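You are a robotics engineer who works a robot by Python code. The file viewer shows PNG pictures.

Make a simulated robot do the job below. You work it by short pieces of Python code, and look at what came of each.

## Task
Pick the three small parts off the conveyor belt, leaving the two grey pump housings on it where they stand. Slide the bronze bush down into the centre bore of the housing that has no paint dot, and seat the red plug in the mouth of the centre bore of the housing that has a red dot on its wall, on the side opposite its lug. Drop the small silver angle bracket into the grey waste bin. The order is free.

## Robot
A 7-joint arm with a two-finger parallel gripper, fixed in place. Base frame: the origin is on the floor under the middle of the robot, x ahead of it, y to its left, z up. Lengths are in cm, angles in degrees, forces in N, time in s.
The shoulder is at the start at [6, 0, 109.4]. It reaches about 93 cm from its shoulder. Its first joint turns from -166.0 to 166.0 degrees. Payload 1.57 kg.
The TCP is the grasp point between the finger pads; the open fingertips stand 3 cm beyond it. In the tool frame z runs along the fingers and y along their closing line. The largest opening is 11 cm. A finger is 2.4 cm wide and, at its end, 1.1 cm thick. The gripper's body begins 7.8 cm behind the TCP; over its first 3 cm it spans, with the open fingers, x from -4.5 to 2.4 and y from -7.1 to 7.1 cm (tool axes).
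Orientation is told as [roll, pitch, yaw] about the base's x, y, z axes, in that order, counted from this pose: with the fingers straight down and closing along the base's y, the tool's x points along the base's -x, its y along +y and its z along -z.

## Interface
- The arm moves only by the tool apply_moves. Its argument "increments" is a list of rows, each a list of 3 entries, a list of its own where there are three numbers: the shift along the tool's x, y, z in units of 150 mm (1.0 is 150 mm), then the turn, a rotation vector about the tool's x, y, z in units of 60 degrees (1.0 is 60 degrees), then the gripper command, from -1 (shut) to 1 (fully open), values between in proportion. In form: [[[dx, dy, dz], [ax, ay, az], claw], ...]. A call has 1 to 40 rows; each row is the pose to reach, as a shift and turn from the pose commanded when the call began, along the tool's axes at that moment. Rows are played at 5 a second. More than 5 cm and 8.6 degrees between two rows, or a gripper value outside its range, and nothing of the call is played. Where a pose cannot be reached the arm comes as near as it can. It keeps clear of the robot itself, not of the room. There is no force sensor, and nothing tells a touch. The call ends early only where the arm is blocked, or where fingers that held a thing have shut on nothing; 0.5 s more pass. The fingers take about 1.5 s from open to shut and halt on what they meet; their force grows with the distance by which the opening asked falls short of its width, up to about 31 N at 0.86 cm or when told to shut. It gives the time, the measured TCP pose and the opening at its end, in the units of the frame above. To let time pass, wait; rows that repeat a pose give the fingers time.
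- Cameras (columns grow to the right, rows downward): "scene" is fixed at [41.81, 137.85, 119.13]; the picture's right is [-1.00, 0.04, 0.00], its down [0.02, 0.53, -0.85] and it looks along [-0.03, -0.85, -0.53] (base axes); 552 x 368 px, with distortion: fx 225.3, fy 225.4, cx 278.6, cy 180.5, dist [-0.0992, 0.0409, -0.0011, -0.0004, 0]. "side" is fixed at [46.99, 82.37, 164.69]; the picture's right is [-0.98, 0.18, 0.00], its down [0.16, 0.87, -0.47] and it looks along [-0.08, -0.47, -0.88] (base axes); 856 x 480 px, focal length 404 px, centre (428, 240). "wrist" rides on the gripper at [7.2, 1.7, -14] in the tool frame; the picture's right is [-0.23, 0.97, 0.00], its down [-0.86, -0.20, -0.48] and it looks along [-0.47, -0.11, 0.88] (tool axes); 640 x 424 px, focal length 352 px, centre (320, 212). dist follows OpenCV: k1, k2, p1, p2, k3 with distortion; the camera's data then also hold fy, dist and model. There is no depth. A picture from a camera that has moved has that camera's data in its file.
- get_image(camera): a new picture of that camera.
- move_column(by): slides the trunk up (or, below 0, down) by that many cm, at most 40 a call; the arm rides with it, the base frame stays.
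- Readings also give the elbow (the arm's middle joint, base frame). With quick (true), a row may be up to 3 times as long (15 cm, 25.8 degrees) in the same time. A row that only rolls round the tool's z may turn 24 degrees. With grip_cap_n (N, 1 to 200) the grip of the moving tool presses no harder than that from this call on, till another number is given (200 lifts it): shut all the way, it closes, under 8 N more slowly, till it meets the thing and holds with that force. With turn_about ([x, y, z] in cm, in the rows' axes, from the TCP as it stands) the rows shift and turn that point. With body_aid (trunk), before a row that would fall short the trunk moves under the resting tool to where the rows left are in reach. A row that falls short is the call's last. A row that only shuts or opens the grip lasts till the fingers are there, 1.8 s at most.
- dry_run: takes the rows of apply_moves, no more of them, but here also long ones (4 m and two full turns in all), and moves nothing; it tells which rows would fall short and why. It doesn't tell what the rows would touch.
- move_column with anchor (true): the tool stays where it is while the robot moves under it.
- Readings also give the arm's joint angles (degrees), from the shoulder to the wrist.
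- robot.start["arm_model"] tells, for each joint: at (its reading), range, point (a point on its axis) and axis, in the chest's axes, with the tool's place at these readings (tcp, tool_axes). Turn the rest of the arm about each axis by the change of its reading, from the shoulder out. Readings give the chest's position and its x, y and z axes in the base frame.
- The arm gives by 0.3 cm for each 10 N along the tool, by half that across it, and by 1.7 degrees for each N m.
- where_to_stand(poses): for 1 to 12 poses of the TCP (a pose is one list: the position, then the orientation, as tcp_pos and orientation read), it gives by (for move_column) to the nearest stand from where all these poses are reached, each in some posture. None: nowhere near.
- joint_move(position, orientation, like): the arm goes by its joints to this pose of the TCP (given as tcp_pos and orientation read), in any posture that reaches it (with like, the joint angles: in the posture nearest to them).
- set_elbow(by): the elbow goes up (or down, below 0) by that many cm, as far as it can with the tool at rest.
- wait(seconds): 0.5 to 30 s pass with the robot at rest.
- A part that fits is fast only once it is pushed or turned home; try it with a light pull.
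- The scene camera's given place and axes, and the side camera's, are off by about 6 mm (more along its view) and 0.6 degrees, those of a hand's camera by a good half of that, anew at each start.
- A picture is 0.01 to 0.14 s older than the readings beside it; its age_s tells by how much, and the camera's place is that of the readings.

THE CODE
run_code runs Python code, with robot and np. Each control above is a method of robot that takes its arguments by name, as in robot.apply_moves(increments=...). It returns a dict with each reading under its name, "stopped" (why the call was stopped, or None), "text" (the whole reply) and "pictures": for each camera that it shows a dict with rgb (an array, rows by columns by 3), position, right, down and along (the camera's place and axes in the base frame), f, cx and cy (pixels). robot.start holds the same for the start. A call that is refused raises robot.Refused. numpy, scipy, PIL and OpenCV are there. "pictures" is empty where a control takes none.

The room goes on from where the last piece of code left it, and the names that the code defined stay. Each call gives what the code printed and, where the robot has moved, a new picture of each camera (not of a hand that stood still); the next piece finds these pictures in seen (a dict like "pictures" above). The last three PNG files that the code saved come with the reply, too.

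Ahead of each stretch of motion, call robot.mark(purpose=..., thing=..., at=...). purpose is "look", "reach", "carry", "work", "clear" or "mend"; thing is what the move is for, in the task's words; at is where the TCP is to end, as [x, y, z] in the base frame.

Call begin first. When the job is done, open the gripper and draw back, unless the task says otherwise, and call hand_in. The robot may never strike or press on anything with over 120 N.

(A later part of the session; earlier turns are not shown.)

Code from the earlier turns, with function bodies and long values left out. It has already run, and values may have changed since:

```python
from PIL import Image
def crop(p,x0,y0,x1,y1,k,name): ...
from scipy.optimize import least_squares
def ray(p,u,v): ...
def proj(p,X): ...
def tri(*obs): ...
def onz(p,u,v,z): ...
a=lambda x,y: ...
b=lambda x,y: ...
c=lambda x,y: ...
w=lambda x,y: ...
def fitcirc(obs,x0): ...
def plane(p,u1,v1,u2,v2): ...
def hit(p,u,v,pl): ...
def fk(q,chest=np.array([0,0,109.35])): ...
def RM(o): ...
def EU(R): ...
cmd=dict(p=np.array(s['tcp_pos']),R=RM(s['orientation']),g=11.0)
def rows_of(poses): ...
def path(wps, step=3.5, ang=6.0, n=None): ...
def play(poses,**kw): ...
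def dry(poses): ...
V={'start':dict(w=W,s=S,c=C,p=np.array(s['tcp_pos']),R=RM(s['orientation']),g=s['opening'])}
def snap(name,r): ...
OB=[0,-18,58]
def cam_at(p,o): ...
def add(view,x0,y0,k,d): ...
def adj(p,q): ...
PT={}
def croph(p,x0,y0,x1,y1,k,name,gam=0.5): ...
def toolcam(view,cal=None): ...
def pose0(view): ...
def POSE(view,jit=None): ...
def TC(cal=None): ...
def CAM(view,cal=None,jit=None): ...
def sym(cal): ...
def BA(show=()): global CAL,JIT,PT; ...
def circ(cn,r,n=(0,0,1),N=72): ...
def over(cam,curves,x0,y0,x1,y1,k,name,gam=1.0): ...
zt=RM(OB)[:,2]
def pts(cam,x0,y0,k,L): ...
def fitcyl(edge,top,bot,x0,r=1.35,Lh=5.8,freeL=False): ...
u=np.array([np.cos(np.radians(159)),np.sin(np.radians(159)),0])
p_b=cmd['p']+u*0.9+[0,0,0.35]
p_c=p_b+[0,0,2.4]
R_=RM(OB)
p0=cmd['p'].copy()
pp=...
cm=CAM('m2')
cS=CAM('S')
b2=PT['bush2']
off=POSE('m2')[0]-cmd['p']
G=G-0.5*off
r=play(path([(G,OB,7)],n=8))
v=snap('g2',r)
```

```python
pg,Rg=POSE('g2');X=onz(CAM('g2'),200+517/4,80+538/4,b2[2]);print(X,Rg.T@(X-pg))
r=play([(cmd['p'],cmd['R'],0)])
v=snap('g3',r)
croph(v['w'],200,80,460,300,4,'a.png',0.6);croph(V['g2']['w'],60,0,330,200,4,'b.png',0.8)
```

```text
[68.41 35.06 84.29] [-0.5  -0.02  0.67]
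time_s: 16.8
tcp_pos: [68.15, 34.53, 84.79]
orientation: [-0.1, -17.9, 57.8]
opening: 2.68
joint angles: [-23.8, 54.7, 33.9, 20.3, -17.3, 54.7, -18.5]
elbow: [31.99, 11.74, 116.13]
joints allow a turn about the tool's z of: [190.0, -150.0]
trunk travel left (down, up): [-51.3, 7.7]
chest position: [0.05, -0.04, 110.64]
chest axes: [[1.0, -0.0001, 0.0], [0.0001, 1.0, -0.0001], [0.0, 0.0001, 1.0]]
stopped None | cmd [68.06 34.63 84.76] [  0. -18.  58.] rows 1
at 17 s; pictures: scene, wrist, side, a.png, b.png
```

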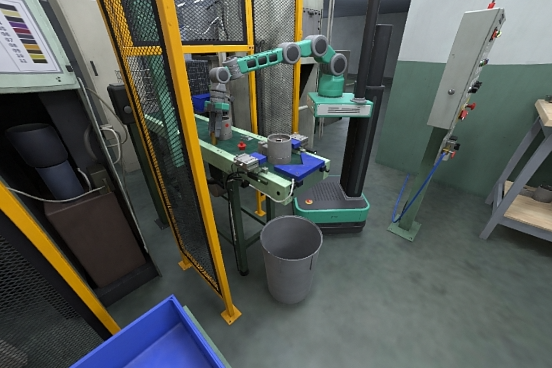

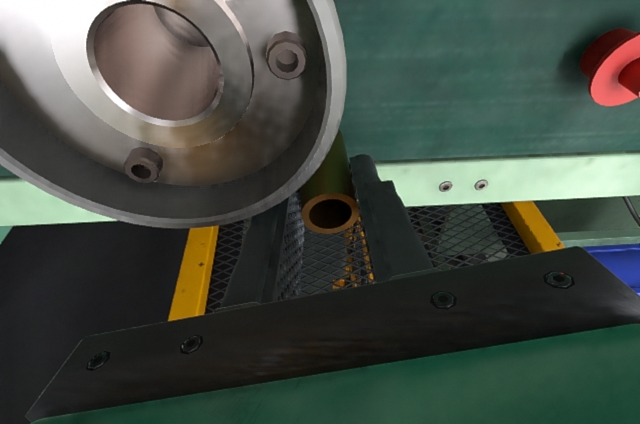

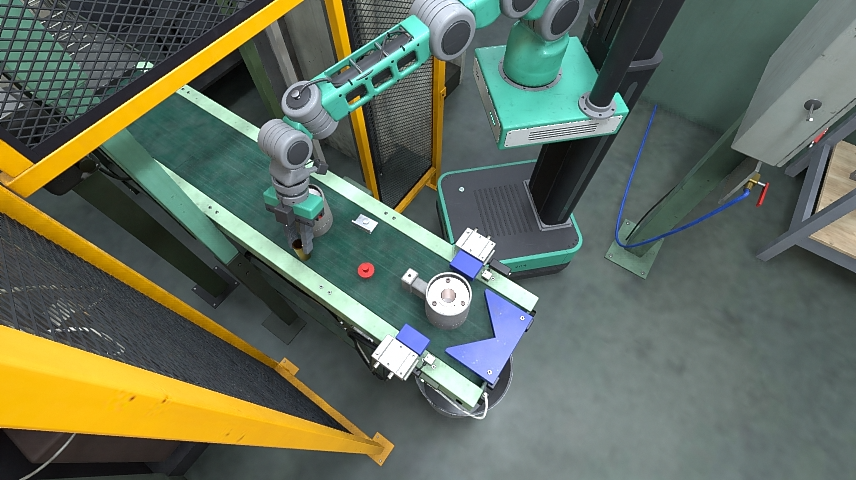

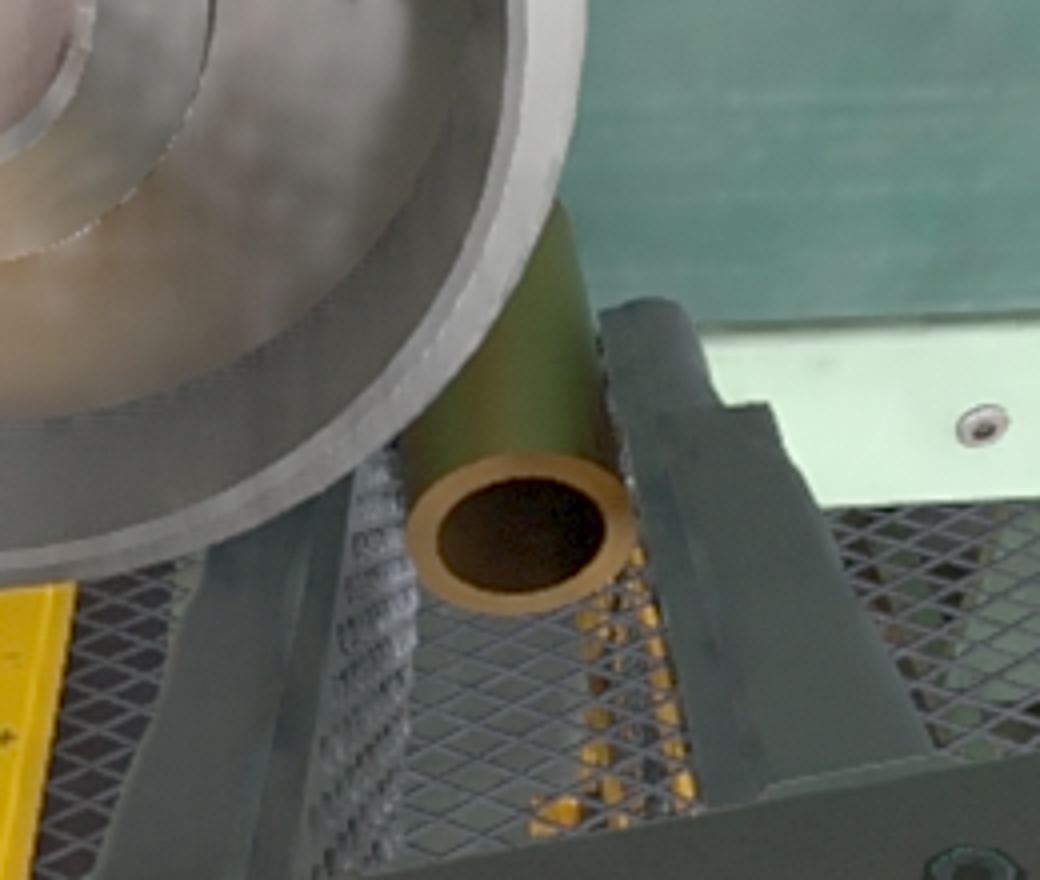

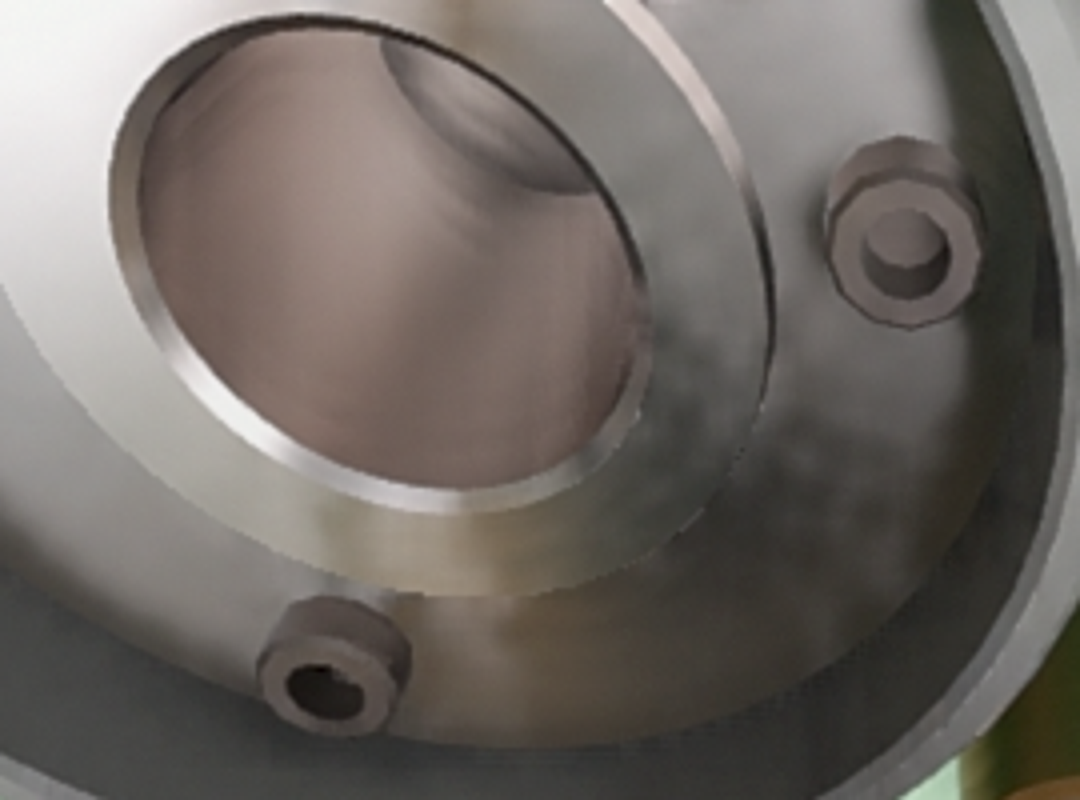

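```python
add('g2',60,0,4,dict(sD2b=(326,692),sD3b=(906,254)));add('m2',110,0,5,dict(sD2b=(285,516),sD3b=(832,63)))
add('g2',200,80,4,dict(bush2=(517,538)))
add('g2',0,0,1,dict(r4=(480.8,185.6)))
BA(['sD2b','sD3b','sD2','bush2','boreP'])
cg=CAM('g2')
def fitc(obs,z=None,r=None,x0=None):
    def un(q): return q[:2],(q[2] if z is None else z),(q[2] if r is None else r)
    def res(q):
        cxy,z_,r_=un(q);return [np.linalg.norm(onz(p,u,v,z_)[:2]-cxy)-r_ for p,u,v in obs]
    f=least_squares(res,x0);return f.x,round(float(np.abs(f.fun).max()),3)
print('chamfer outer',fitc(pts(cg,60,0,4,[(108,190),(150,75),(300,13),(480,62),(600,175),(651,330),(600,460),(450,513),(280,465),(160,350)]),z=86.75,x0=[66,26,1.6]))
print('bore',fitc(pts(cg,60,0,4,[(138,200),(190,345),(300,445),(460,490),(590,440),(175,100)]),z=86.63,x0=[66,26,1.5]))
for zz in (80,80.5,81,81.5,82): print(zz,[round(float(np.linalg.norm(onz(*o,zz)[:2]-[66,25.75])),2) for o in pts(cg,60,0,4,[(380,45),(430,130),(520,186),(590,193)])])
bP=PT['boreP'];b2=PT['bush2']
H=cmd['p']+np.array([bP[0]-b2[0],bP[1]-b2[1],88.8-78.5])
pp=path([(cmd['p']+[-0.6,0.6,5],OB,0),([54,43.5,96.3],OB,0),(H+[3.5,-2,1.3],OB,0),(H,OB,0)],step=3.0)
dry(pp)
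robot.mark(purpose='carry',thing='bronze bush',at=(H-[0,0,4.7]).tolist())
r=play(pp)
v=snap('h1',r)
croph(v['w'],200,20,460,260,4,'a.png',0.8);crop(v['s'],400,240,500,340,9,'b.png');crop(v['c'],250,105,310,175,13,'c.png')
```

```text
cal [-0.37 -0.22 -0.09  0.08  0.1   0.19 -0.18 -0.12  0.18  0.21 -0.14 -0.05  0.14 -0.21  0.03  0.48  0.21 -0.06] sd [0.03 0.15 0.29 0.16 0.16 0.11] rms 0.508718498207697 sym [-0.14  0.36 -0.1  -0.21]
{'g2': array([-0.  , -0.01,  0.04,  0.03,  0.01,  0.01]), 'm2': array([-0.04,  0.01,  0.06,  0.02, -0.  ,  0.04]), 'start': array([-0.  , -0.01, -0.  , -0.01,  0.  ,  0.  ]), 'v1': array([-0.04,  0.05, -0.04, -0.01,  0.05,  0.05]), 'v2': array([ 0.11, -0.03, -0.06, -0.  , -0.03, -0.13])}
sD2 [69.2  27.04 87.03] {'S': 0.2, 'v1': 0.5, 'v2': 0.2}
boreP [37.94 53.94 86.75] {'S': 0.3, 'start': 0.2, 'v1': 0.1}
bush2 [68.44 35.11 84.26] {'m2': 0.2, 'S': 0.3, 'g2': 0.1}
sD2b [69.05 27.04 87.09] {'g2': 0.0, 'm2': 0.0}
sD3b [63.54 28.06 86.97] {'g2': 0.0, 'm2': 0.0}
chamfer outer (array([66.05, 25.93,  1.61]), 0.025)
bore (array([66.06, 25.95,  1.47]), 0.01)
80 [1.93, 2.15, 2.21, 2.15]
80.5 [1.72, 1.92, 1.98, 1.95]
81 [1.52, 1.68, 1.76, 1.77]
81.5 [1.32, 1.45, 1.54, 1.59]
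82 [1.13, 1.21, 1.33, 1.43]
every row is in reach
time_s: 20.5
tcp_pos: [37.56, 53.22, 94.88]
orientation: [-0.1, -17.9, 57.8]
opening: 2.68
joint angles: [-59.8, 11.8, 52.9, 48.5, 1.0, 48.8, 1.0]
elbow: [15.42, 16.31, 129.44]
joints allow a turn about the tool's z of: [170.0, -170.0]
trunk travel left (down, up): [-51.3, 7.7]
chest position: [0.06, -0.03, 110.64]
chest axes: [[1.0, 0.0, -0.0001], [0.0, 1.0, -0.0001], [0.0001, 0.0001, 1.0]]
stopped None | cmd [37.56 53.47 95.06] [  0. -18.  58.] rows 16
at 21 s; pictures: scene, wrist, side, a.png, b.png, c.png
```

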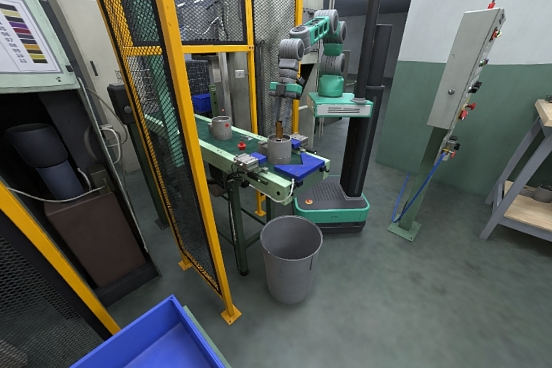

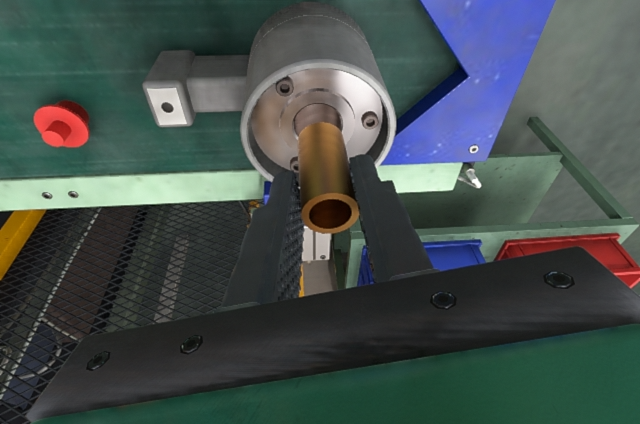

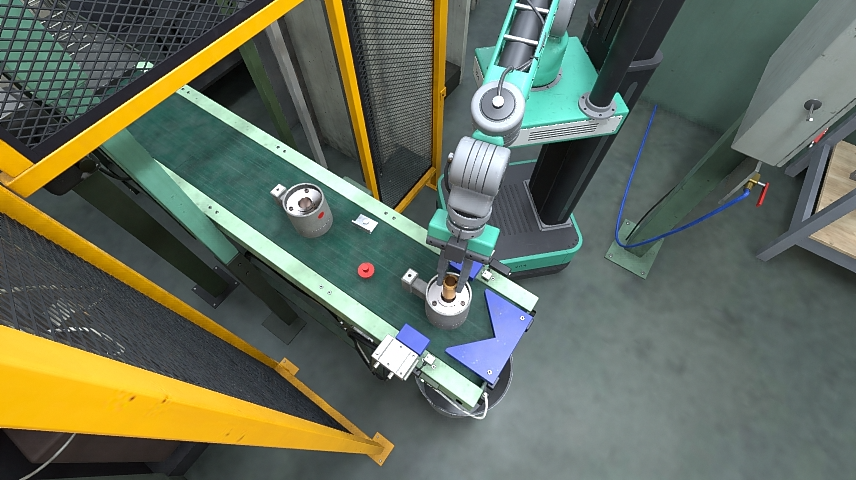

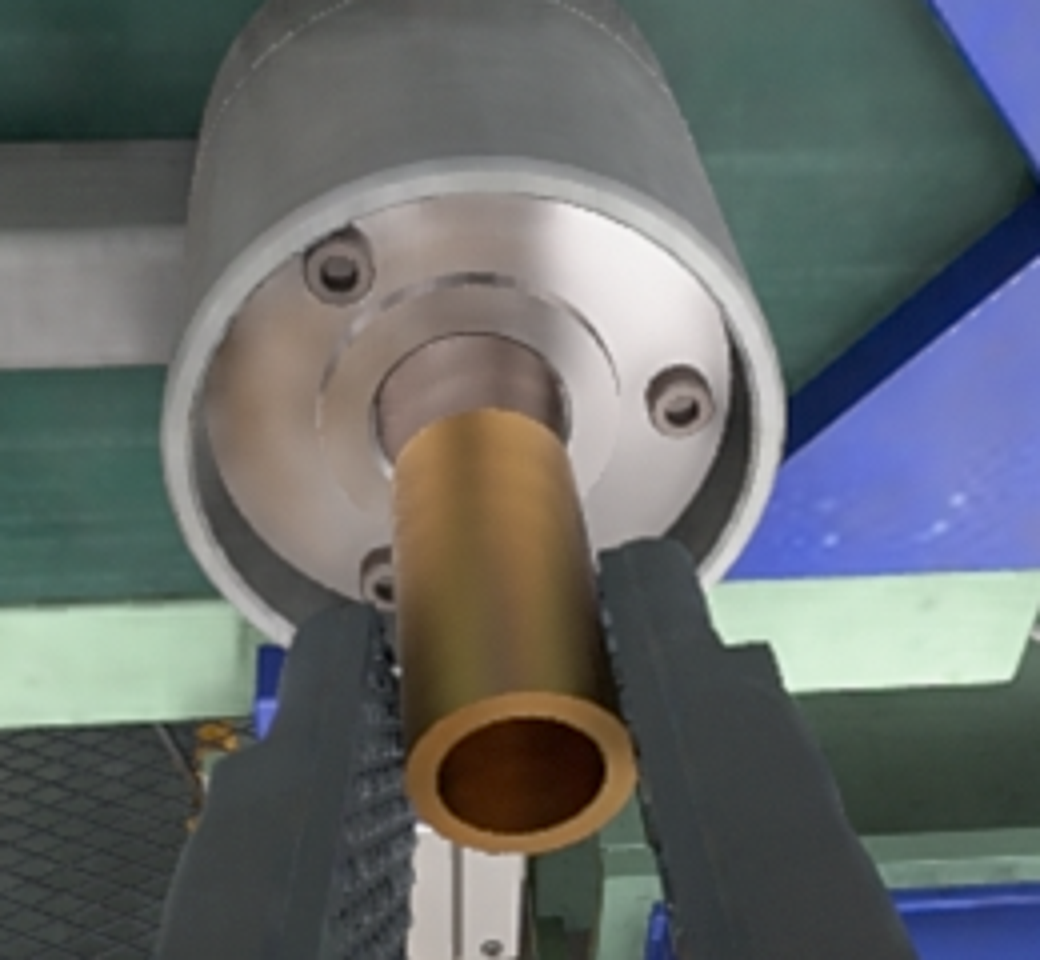

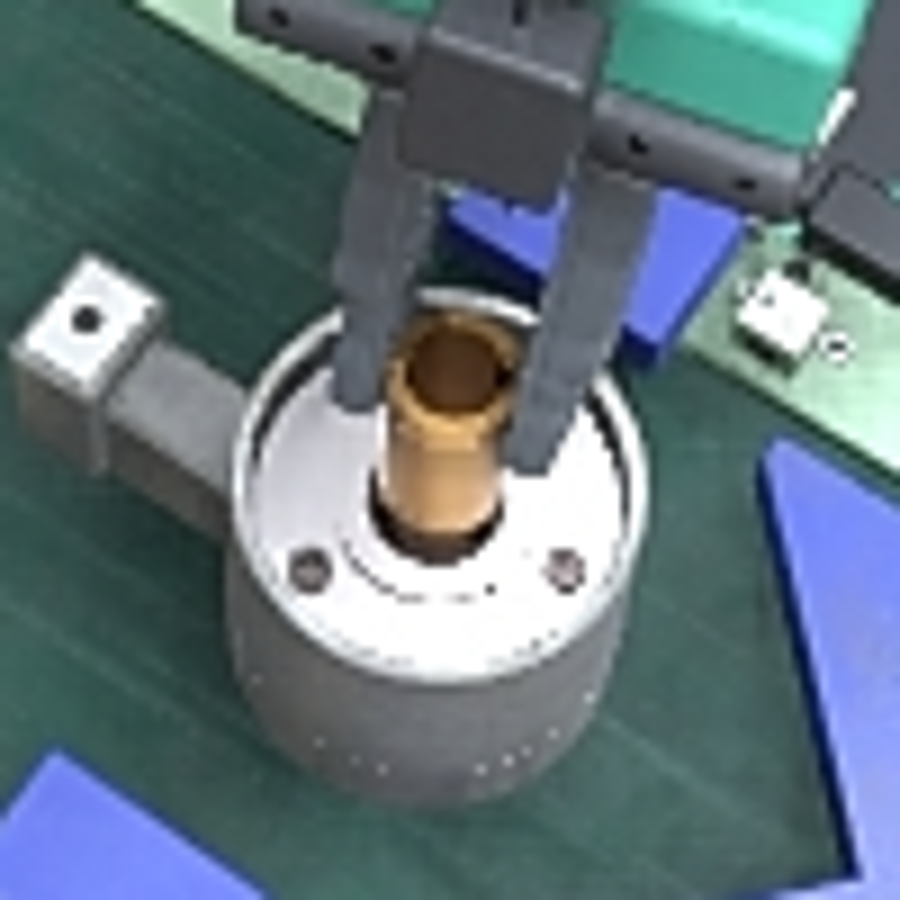

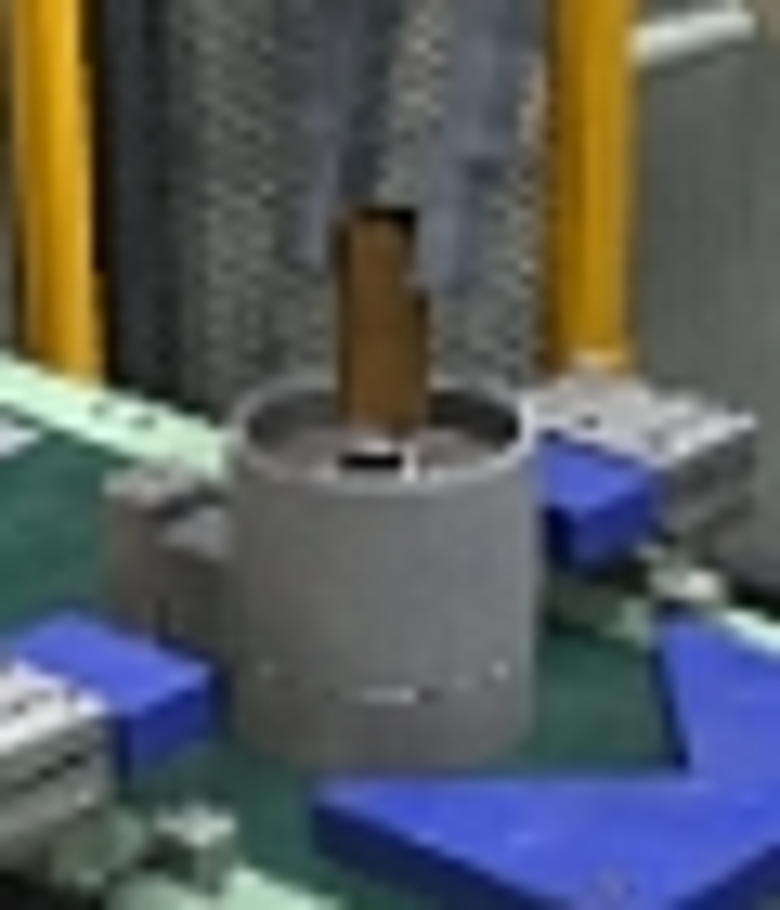

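```python
def patches(im,L,name,h=14,k=10):
    ims=[np.asarray(Image.fromarray(im).crop((x-h,y-h,x+h,y+h)).resize((2*h*k,2*h*k),Image.BICUBIC)) for x,y in L]
    Image.fromarray(np.hstack(ims)).save(name)
patches(v['w']['rgb'],[(167,107),(47,195),(73,194),(474,149)],'a.png')
crop(v['w'],280,90,360,170,12,'b.png');crop(v['w'],20,85,100,165,10,'c.png')
```

```text
at 21 s; pictures: a.png, b.png, c.png
```

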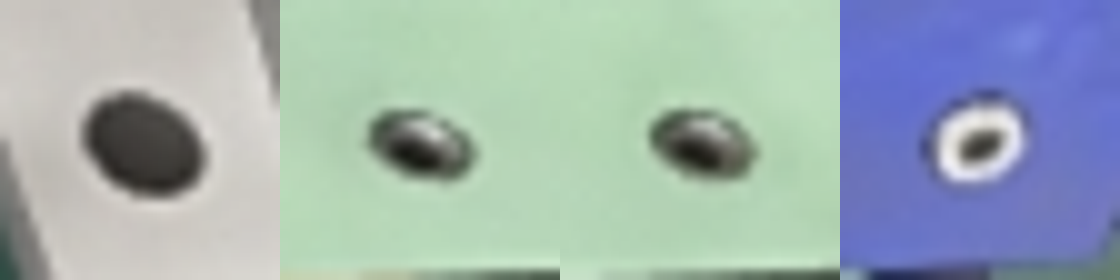

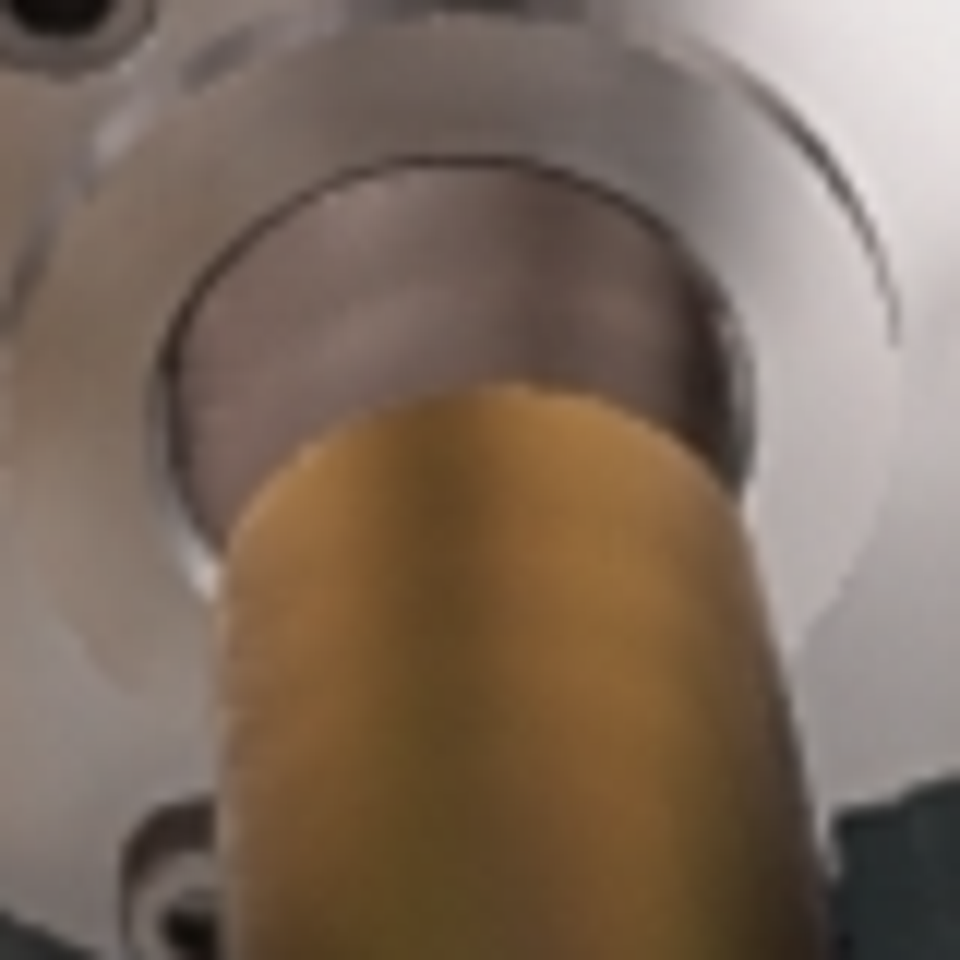

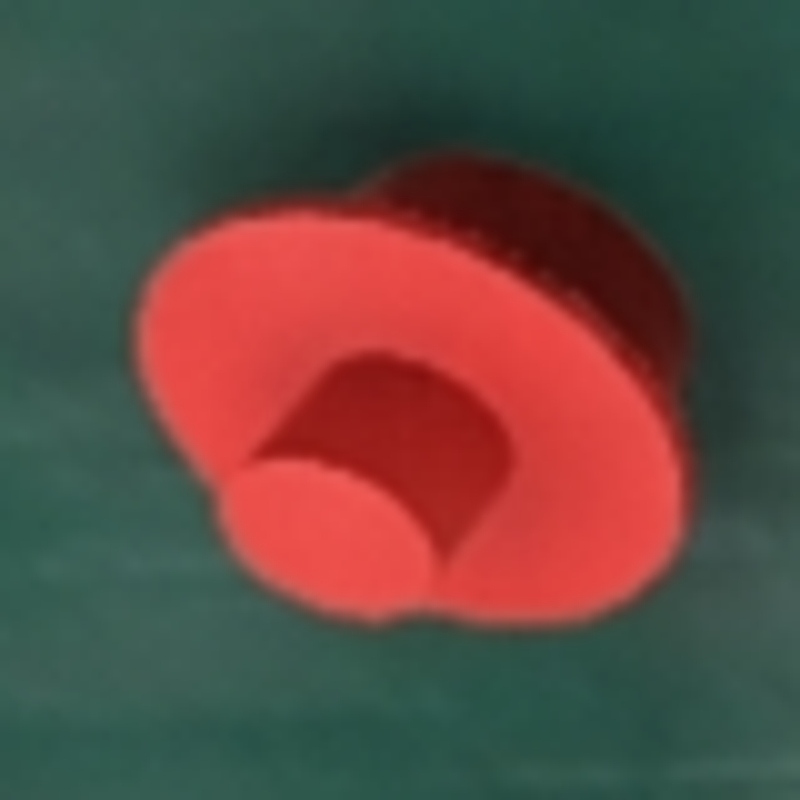

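```python
add('h1',0,0,1,dict(lugP=(167.4,107.5),r3=(47.2,195.5),r4=(73.3,194.5),bs2=(474.0,149.4)))
add('h1',20,85,10,dict(knob=(327,540)))
add('h1',200,20,4,dict(sP1=(339,275),sP3=(681,409),bushH=(521,774)))
add('S',400,240,9,dict(bushH=(456,372)))
BA(['bushH','boreP','sP1','sP2','sP3','knob','lugP','bush2'])
ch=CAM('h1');cS=dict(CAM('S'),rgb=v['s']['rgb']);cC=dict(CAM('C'),rgb=v['c']['rgb'])
print('screw centre',(PT['sP1']+PT['sP2']+PT['sP3'])/3)
for zz in (86.7,86.8,86.9):
  print(zz,'chamfer',fitc(pts(ch,280,90,12,[(143,420),(170,320),(260,212),(450,154),(600,187),(710,280),(757,400),(180,570)]),z=zz,x0=[38,54,1.6]),
   'bore',fitc(pts(ch,280,90,12,[(172,420),(200,310),(290,205),(450,166),(600,198),(728,400),(210,545)]),z=zz-.13,x0=[38,54,1.6]))
edge=pts(ch,280,90,12,[(216,640),(220,900),(760,580),(805,790)])+pts(cS,400,240,9,[(386,400),(384,470),(503,490)])
top=pts(ch,200,20,4,[(405,780),(521,692),(638,765),(521,854),(440,718),(600,828)])+pts(cS,400,240,9,[(388,372),(456,308),(456,436)])
bot=pts(ch,280,90,12,[(235,530),(320,440),(420,393),(520,383),(620,405),(710,468)])+pts(cS,400,240,9,[(440,537)])
cn,n,Lb=fitcyl(edge,top,bot,[37.9,53.8,91.5,.001,.001],r=1.36,freeL=True)
print('bottom',cn-n*Lb/2,'top',cn+n*Lb/2,'pose',POSE('h1')[0])
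```

```text
cal [-0.39 -0.19  0.09  0.02  0.22  0.13 -0.31 -0.02  0.36  0.19 -0.14 -0.11  0.1  -0.22  0.15  0.43  0.17 -0.09] sd [0.03 0.15 0.22 0.14 0.14 0.09] rms 0.5370233586420324 sym [ 0.1   0.3  -0.38 -0.46]
{'g2': array([-0.01, -0.01,  0.04,  0.03,  0.01,  0.01]), 'h1': array([-0.01,  0.04,  0.02,  0.03, -0.07,  0.08]), 'm2': array([-0.05, -0.  ,  0.06,  0.01,  0.01,  0.04]), 'start': array([ 0.  , -0.02, -0.  , -0.02,  0.  , -0.  ]), 'v1': array([-0.02,  0.04, -0.06, -0.02,  0.08,  0.01]), 'v2': array([ 0.1 , -0.04, -0.07, -0.01, -0.03, -0.13])}
knob [54.65 42.36 81.75] {'S': 1.1, 'C': 0.3, 'v1': 0.3, 'v2': 0.3, 'm2': 0.3, 'h1': 0.4}
boreP [38.07 53.98 86.67] {'S': 0.3, 'start': 0.2, 'v1': 0.1}
lugP [45.12 47.   83.78] {'S': 0.3, 'v1': 0.3, 'h1': 0.3}
sP1 [37.58 50.78 86.82] {'S': 0.1, 'start': 0.5, 'v1': 0.1, 'h1': 0.3}
sP2 [41.25 55.17 86.76] {'S': 0.1, 'start': 0.2, 'v1': 0.1}
sP3 [35.61 56.13 86.82] {'S': 0.3, 'start': 0.5, 'v1': 0.2, 'h1': 0.1}
bush2 [68.53 35.22 84.17] {'m2': 0.2, 'S': 0.3, 'g2': 0.1}
bushH [38.04 54.04 94.25] {'h1': 0.0, 'S': 0.0}
screw centre [38.14 54.02 86.8 ]
86.7 chamfer (array([38.12, 53.96,  1.61]), 0.022) bore (array([38.09, 53.95,  1.46]), 0.033)
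86.8 chamfer (array([38.08, 53.91,  1.6 ]), 0.022) bore (array([38.05, 53.9 ,  1.46]), 0.033)
86.9 chamfer (array([38.04, 53.86,  1.59]), 0.022) bore (array([38.01, 53.85,  1.45]), 0.032)
centre [38.06 54.04 91.31] axis [-0.02 -0.02  1.  ] tilt 1.3510079068943361 az -137.40738984707957 L 6.111155283161583 res [-0.07  0.73  0.06  0.03  0.17 -0.5   0.24  0.4   0.06  0.8   0.14  0.64  0.48  0.46  0.03  0.86  0.24  0.18  0.15  0.12  0.04  0.15  0.03  0.31]
bottom [38.12 54.09 88.25] top [38.01 53.99 94.36] pose [37.56 53.26 94.96]
at 21 s; pictures: none, as the robot has not moved
```

```python
T=cmd['p']+[0.05,-0.07,-2.5]
robot.mark(purpose='carry',thing='bronze bush',at=(T-[0,0,2]).tolist())
r=play(path([(cmd['p']+[0.05,-0.07,-0.8],OB,0),(T,OB,0)],n=9))
v=snap('h2',r)
croph(v['w'],200,20,460,260,4,'a.png',0.8);crop(v['s'],400,240,500,340,9,'b.png')
```

```text
time_s: 22.6
tcp_pos: [37.62, 53.36, 92.37]
orientation: [-0.1, -17.9, 57.8]
opening: 2.68
joint angles: [-59.7, 13.6, 53.7, 48.4, 0.9, 46.3, 1.0]
elbow: [15.82, 16.95, 128.58]
joints allow a turn about the tool's z of: [170.0, -170.0]
trunk travel left (down, up): [-51.3, 7.7]
chest position: [0.06, -0.02, 110.64]
chest axes: [[1.0, 0.0, -0.0001], [0.0, 1.0, -0.0003], [0.0001, 0.0003, 1.0]]
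stopped None | cmd [37.61 53.4  92.56] [  0. -18.  58.] rows 9
at 23 s; pictures: scene, wrist, side, a.png, b.png
```

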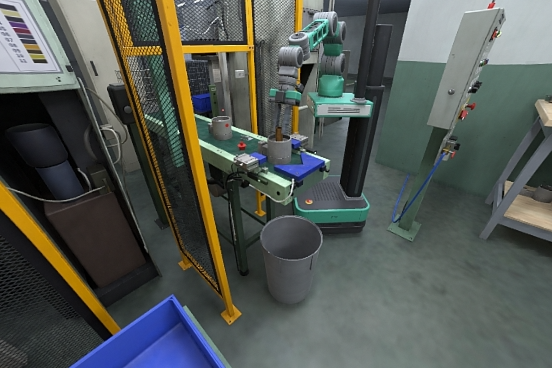

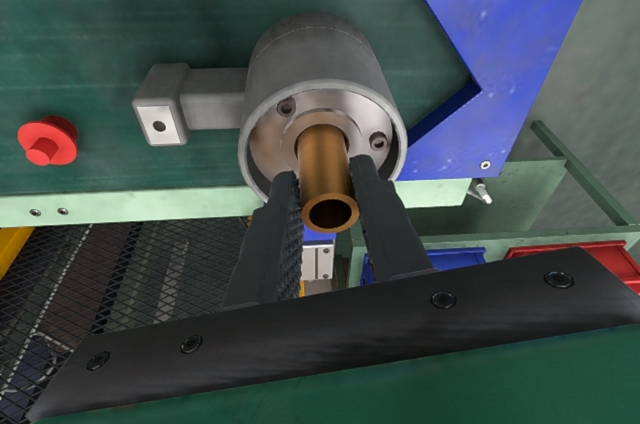

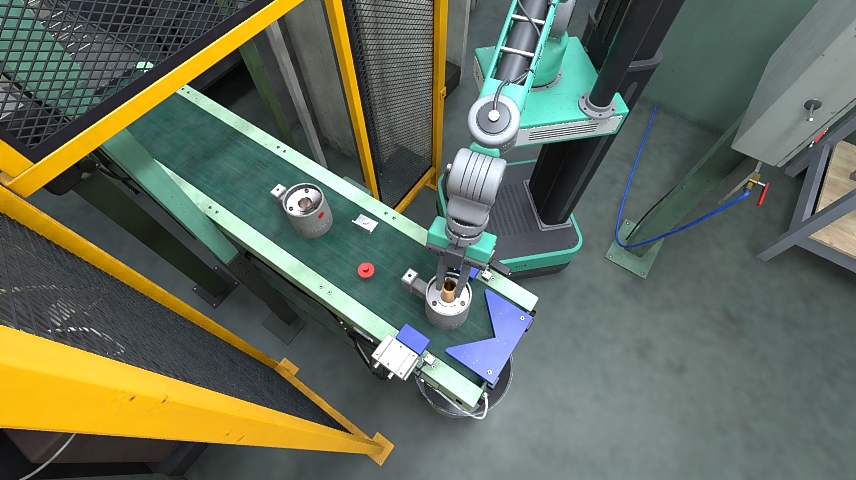

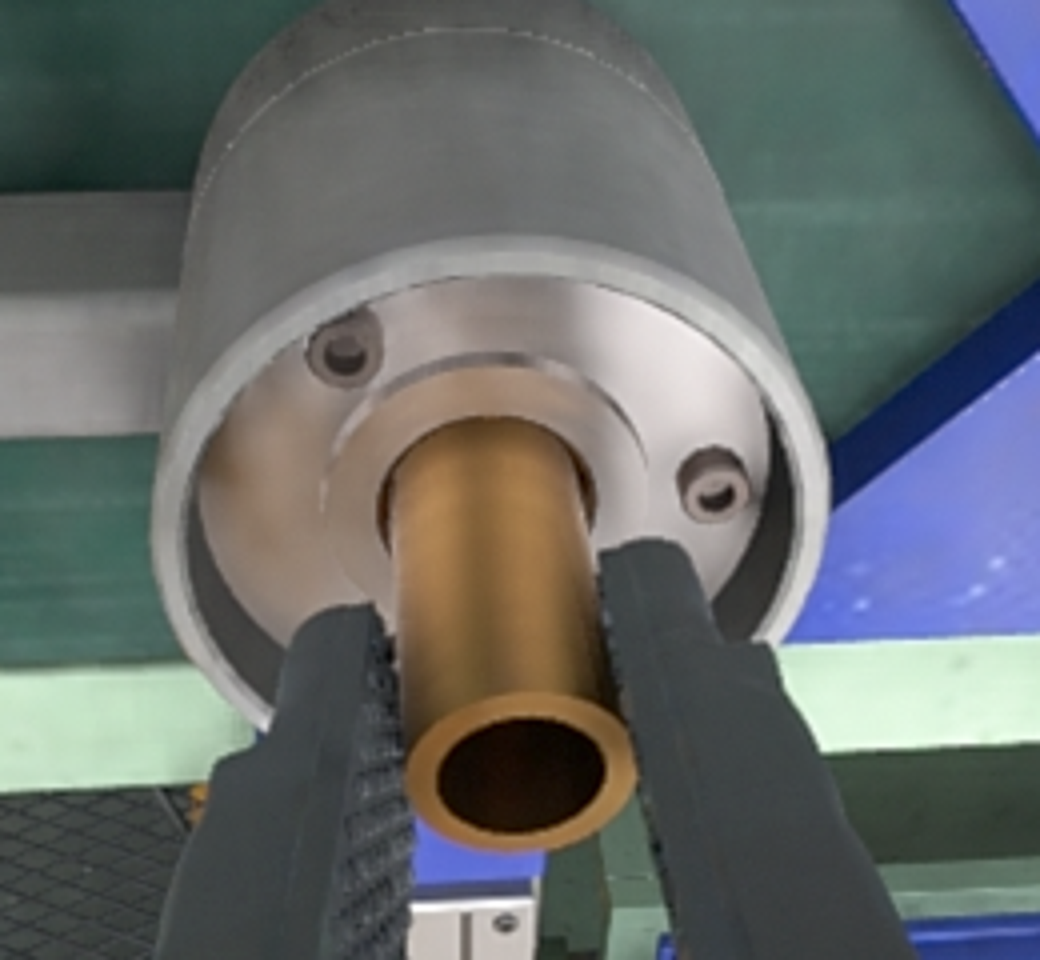

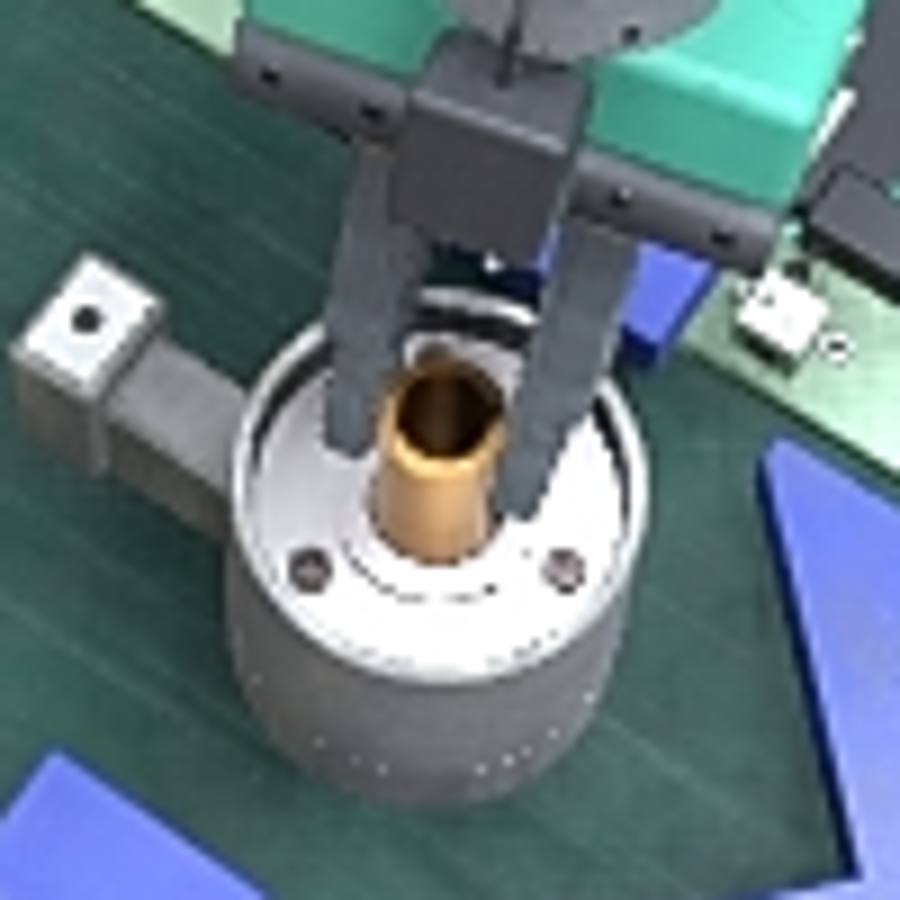

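```python
T=cmd['p']+[0,0,-1.95]
r=play(path([(T,OB,0)],n=6))
if r['tcp_pos'][2]<T[2]+0.1:
    robot.mark(purpose='clear',thing='bronze bush',at=T.tolist())
    r=play([(cmd['p'],cmd['R'],3.9)])
v=snap('h3',r)
croph(v['w'],200,20,460,260,4,'a.png',0.8);crop(v['s'],400,240,500,340,9,'b.png');crop(v['c'],250,105,310,175,13,'c.png')
```

```text
time_s: 24.3
tcp_pos: [37.55, 53.42, 90.67]
orientation: [-0.2, -17.9, 57.8]
opening: 2.68
joint angles: [-59.8, 15.1, 54.3, 48.3, 1.0, 44.3, 1.1]
elbow: [16.16, 17.24, 127.69]
joints allow a turn about the tool's z of: [170.0, -170.0]
trunk travel left (down, up): [-51.3, 7.7]
chest position: [0.05, -0.03, 110.64]
chest axes: [[1.0, -0.0001, 0.0], [0.0001, 1.0, -0.0001], [0.0, 0.0001, 1.0]]
stopped None | cmd [37.61 53.4  90.61] [  0. -18.  58.] rows 6
time_s: 25.3
tcp_pos: [37.54, 53.45, 90.64]
orientation: [-0.2, -17.9, 57.8]
opening: 3.87
joint angles: [-59.8, 15.2, 54.3, 48.2, 1.0, 44.3, 1.1]
elbow: [16.16, 17.24, 127.69]
joints allow a turn about the tool's z of: [170.0, -170.0]
trunk travel left (down, up): [-51.3, 7.7]
chest position: [0.05, -0.03, 110.64]
chest axes: [[1.0, 0.0001, 0.0], [-0.0001, 1.0, -0.0002], [0.0, 0.0002, 1.0]]
stopped None | cmd [37.61 53.4  90.61] [  0. -18.  58.] rows 1
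at 25 s; pictures: scene, wrist, side, a.png, b.png, c.png
```

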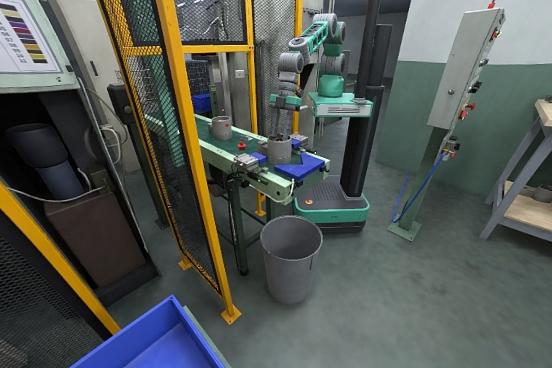

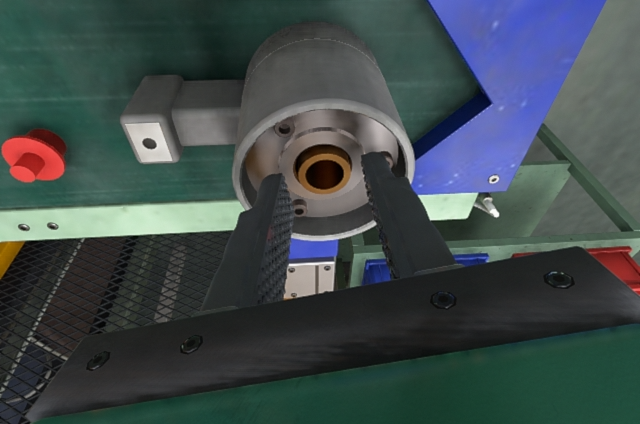

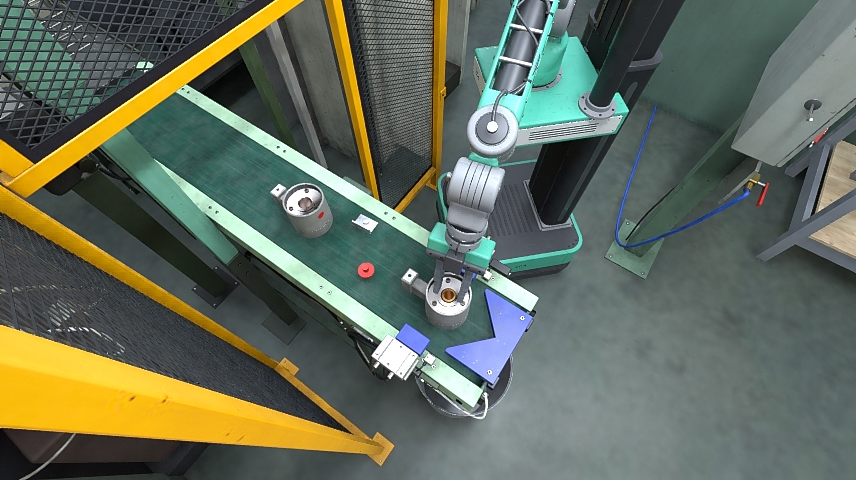

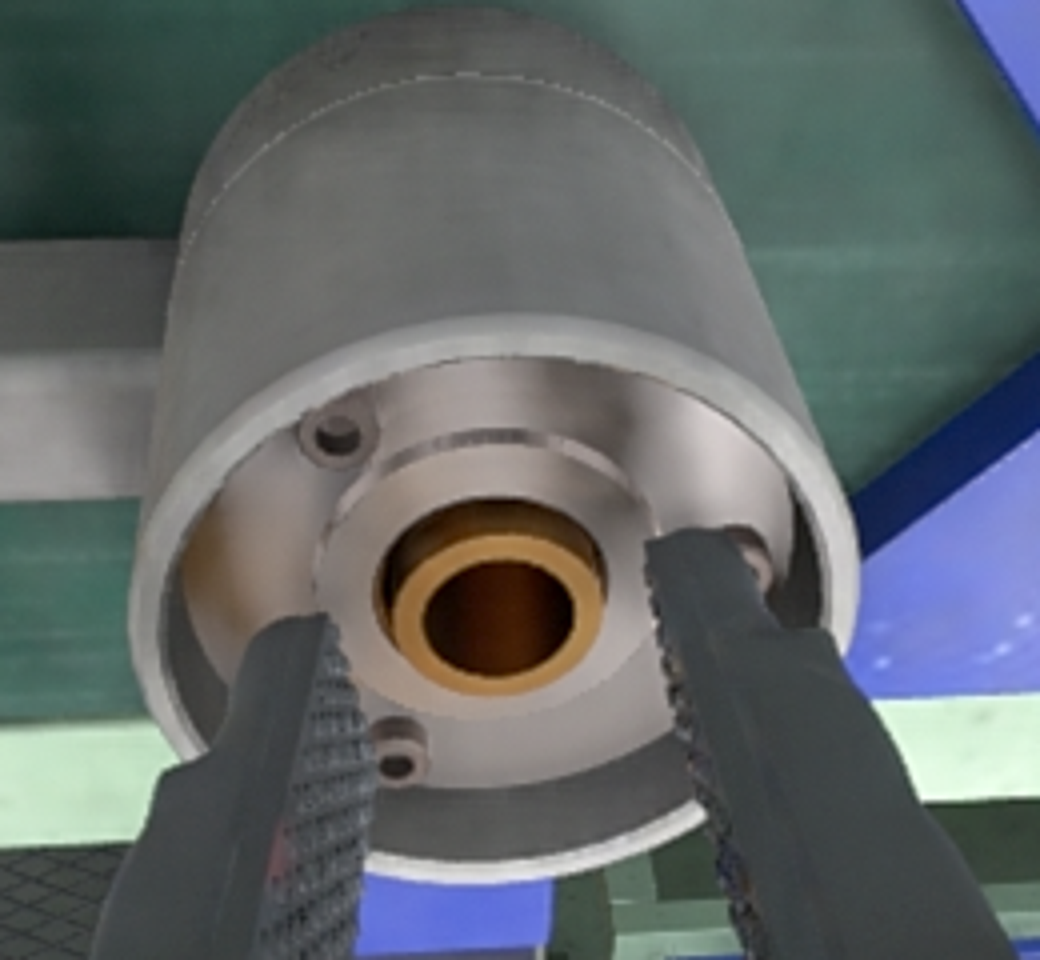

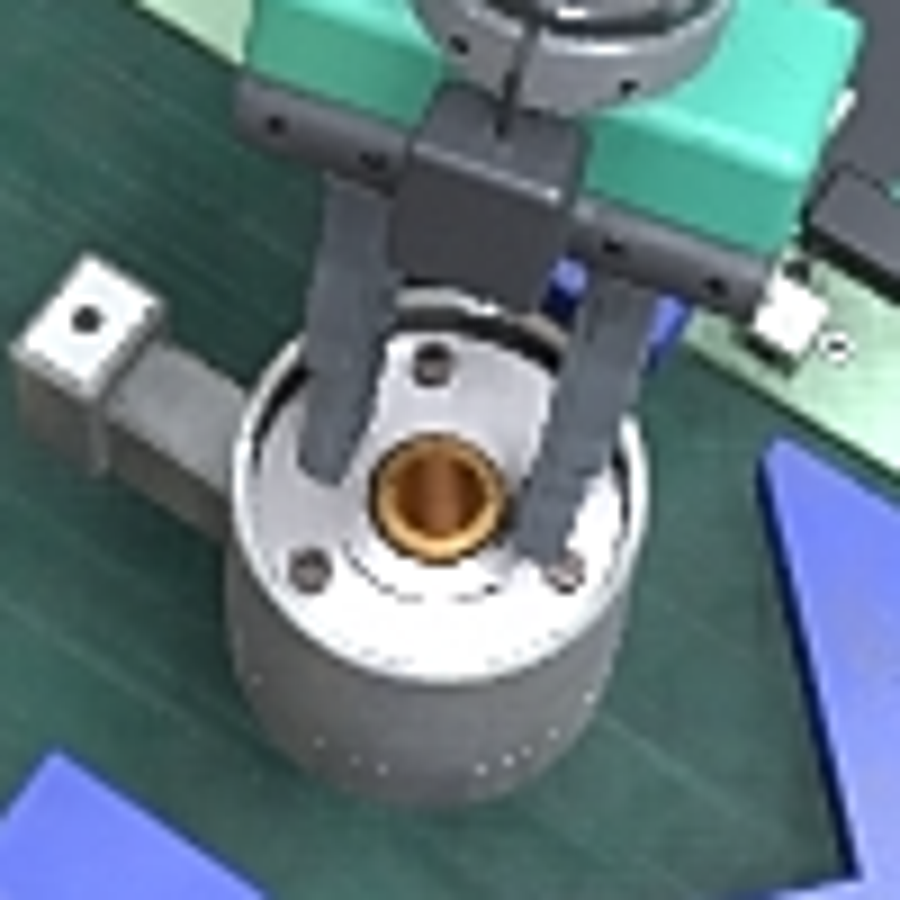

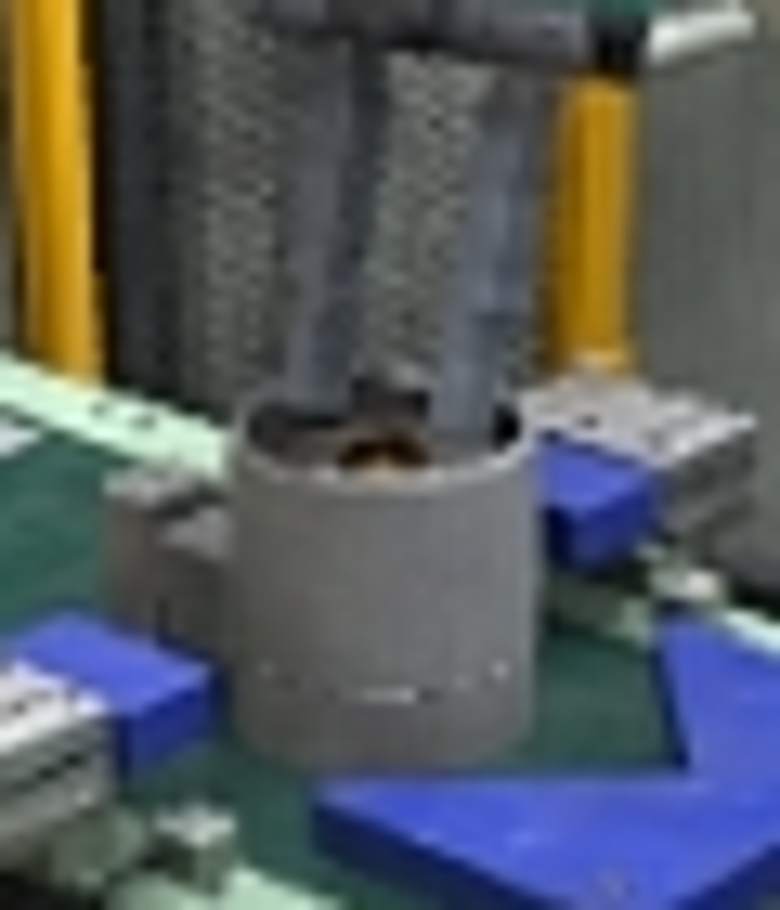

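```python
add('h3',200,20,4,dict(sP1=(337,435),sP2=(396,766),bushI=(498,617)));add('S',400,240,9,dict(bushI=(438,493)))
add('h3',0,0,1,dict(lugP=(149.5,143.7),bs2=(494.3,179.8)))
BA(['bushI','knob','boreP','boreD','sD2b','sD3b','r3'])
cg=CAM('g2');zb=86.6
q,_=fitc(pts(cg,60,0,4,[(108,190),(150,75),(300,13),(480,62),(600,175),(651,330),(600,460),(450,513),(280,465),(160,350)]),z=zb,x0=[66,26,1.6]);print(q)
for zz in (80.8,81,81.2,81.4): print(zz,[round(float(np.linalg.norm(onz(*o,zz)[:2]-q[:2])),2) for o in pts(cg,60,0,4,[(380,45),(430,130),(520,186),(590,193)])])
cm=CAM('m2');ch=CAM('h1');c1=CAM('v1');kn=PT['knob']
for zz in (78.1,78.3,78.5): print('bush foot',zz,[round(float(np.linalg.norm(onz(*o,zz)[:2]-PT['bush2'][:2])),2) for o in pts(cm,110,0,5,[(1000,440),(1050,450),(1088,485)])],PT['bush2'][2])
fl=pts(cm,400,0,5,[(675,270),(760,361),(1027,110),(930,21),(780,90),(700,185),(695,333)])+pts(ch,20,85,10,[(137,340),(300,212),(500,268),(685,500),(540,626),(640,592),(175,430)])
print('flange',fitcirc(fl,[kn[0],kn[1],80.3,2]))
st=pts(cm,400,0,5,[(647,185),(690,90),(750,42),(800,28)])+pts(ch,20,85,10,[(450,150),(550,177),(640,240),(692,340)])+pts(c1,130,0,5,[(838,619)])
print('stem',fitcirc(st,[kn[0],kn[1],78.4,1.4]))
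for zz in (78.1,78.3,78.5): print(zz,[round(float(np.linalg.norm(onz(*o,zz)[:2]-kn[:2])),2) for o in st])
print('knob',fitcirc(pts(cm,400,0,5,[(853,285),(890,322),(997,215),(960,187),(895,212),(965,290)])+pts(ch,20,85,10,[(218,505),(285,458),(435,575),(370,622),(385,490),(265,588)]),[kn[0],kn[1],81.7,.8]))
```

```text
cal [-0.39 -0.19  0.07  0.04  0.22  0.13 -0.24 -0.07  0.33  0.17 -0.17 -0.12  0.11 -0.22  0.13  0.44  0.18 -0.13] sd [0.03 0.14 0.21 0.13 0.13 0.08] rms 0.5337768683986464 sym [ 0.06  0.27 -0.32 -0.37]
{'g2': array([-0.01, -0.01,  0.03,  0.02,  0.01,  0.01]), 'h1': array([-0.03,  0.06,  0.02,  0.03, -0.07,  0.07]), 'h3': array([ 0.04, -0.02, -0.02, -0.02, -0.01,  0.02]), 'm2': array([-0.05,  0.  ,  0.06,  0.01,  0.01,  0.04]), 'start': array([ 0.  , -0.02,  0.  , -0.02, -0.01, -0.01]), 'v1': array([-0.03,  0.04, -0.04, -0.01,  0.1 ,  0.  ]), 'v2': array([ 0.1 , -0.04, -0.07, -0.01, -0.03, -0.13])}
boreD [66.15 25.94 86.59] {'S': 0.5, 'v1': 0.3}
knob [54.62 42.36 81.75] {'S': 1.0, 'C': 0.3, 'v1': 0.3, 'v2': 0.4, 'm2': 0.2, 'h1': 0.3}
r3 [65.18 43.91 78.59] {'S': 0.1, 'C': 0.3, 'v2': 0.2, 'm2': 0.1, 'h1': 0.2}
boreP [38.04 53.99 86.71] {'S': 0.3, 'start': 0.2, 'v1': 0.1}
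sD2b [69.16 27.15 87.  ] {'g2': 0.0, 'm2': 0.0}
sD3b [63.64 28.16 86.87] {'g2': 0.0, 'm2': 0.0}
bushI [38.04 54.03 87.18] {'h3': 0.1, 'S': 0.2}
[66.18 26.04  1.62]
80.8 [1.59, 1.67, 1.66, 1.62]
81 [1.52, 1.58, 1.57, 1.54]
81.2 [1.44, 1.49, 1.48, 1.47]
81.4 [1.37, 1.39, 1.39, 1.4]
bush foot 78.1 [1.22, 1.25, 1.31] 84.17017257280396
bush foot 78.3 [1.32, 1.33, 1.34] 84.17017257280396
bush foot 78.5 [1.42, 1.42, 1.37] 84.17017257280396
flange (array([54.62, 42.39, 80.21,  1.87]), np.float64(0.033194120015191286))
stem (array([54.62, 42.38, 78.16,  1.22]), np.float64(0.07020618181563476))
78.1 [1.21, 1.14, 1.15, 1.17, 1.25, 1.19, 1.17, 1.22, 1.18]
78.3 [1.3, 1.28, 1.27, 1.23, 1.36, 1.35, 1.33, 1.29, 1.27]
78.5 [1.4, 1.43, 1.39, 1.31, 1.48, 1.51, 1.49, 1.38, 1.36]
knob (array([54.64, 42.37, 81.77,  0.74]), np.float64(0.049709574890707264))
at 25 s; pictures: none, as the robot has not moved
```

```python
OP=[0,-6,41];zp=RM(OP)[:,2]
GP=np.array([54.63,42.37,81.05])-2.4*zp
pre=GP+[0,0,3.2]
pp=path([(cmd['p']+[0,0,2.6],OB,3.9),([45,48.5,93.6],[0,-12,50],4.2),([52.5,43.2,90.3],[0,-7,42.5],4.5),(pre,OP,4.5)],step=2.2)
dry(pp);print(np.array([x[0] for x in pp]))
robot.mark(purpose='reach',thing='red plug',at=GP.tolist())
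r=play(pp)
v=snap('p1',r)
crop(v['w'],220,60,420,240,5,'a.png')
```

```text
every row is in reach
[[37.61 53.4  91.53]
 [37.61 53.4  93.04]
 [38.08 53.09 93.36]
 [39.75 52.   93.49]
 [42.01 50.5  93.57]
 [44.25 49.01 93.6 ]
 [46.04 47.77 93.52]
 [47.82 46.47 93.08]
 [49.57 45.18 92.32]
 [51.17 44.04 91.36]
 [52.51 43.2  90.29]
 [53.58 42.61 88.73]
 [54.17 42.32 87.36]
 [54.44 42.21 86.64]]
time_s: 28.7
tcp_pos: [54.54, 42.03, 86.71]
orientation: [0.1, -6.0, 41.1]
opening: 4.5
joint angles: [-40.8, 39.5, 40.9, 32.0, -0.1, 61.4, -0.2]
elbow: [25.89, 16.84, 121.64]
joints allow a turn about the tool's z of: [170.0, -170.0]
trunk travel left (down, up): [-51.3, 7.7]
chest position: [0.06, -0.03, 110.64]
chest axes: [[1.0, 0.0, -0.0001], [0.0, 1.0, -0.0002], [0.0001, 0.0002, 1.0]]
stopped None | cmd [54.44 42.21 86.64] [-0. -6. 41.] rows 14
at 29 s; pictures: scene, wrist, side, a.png
```

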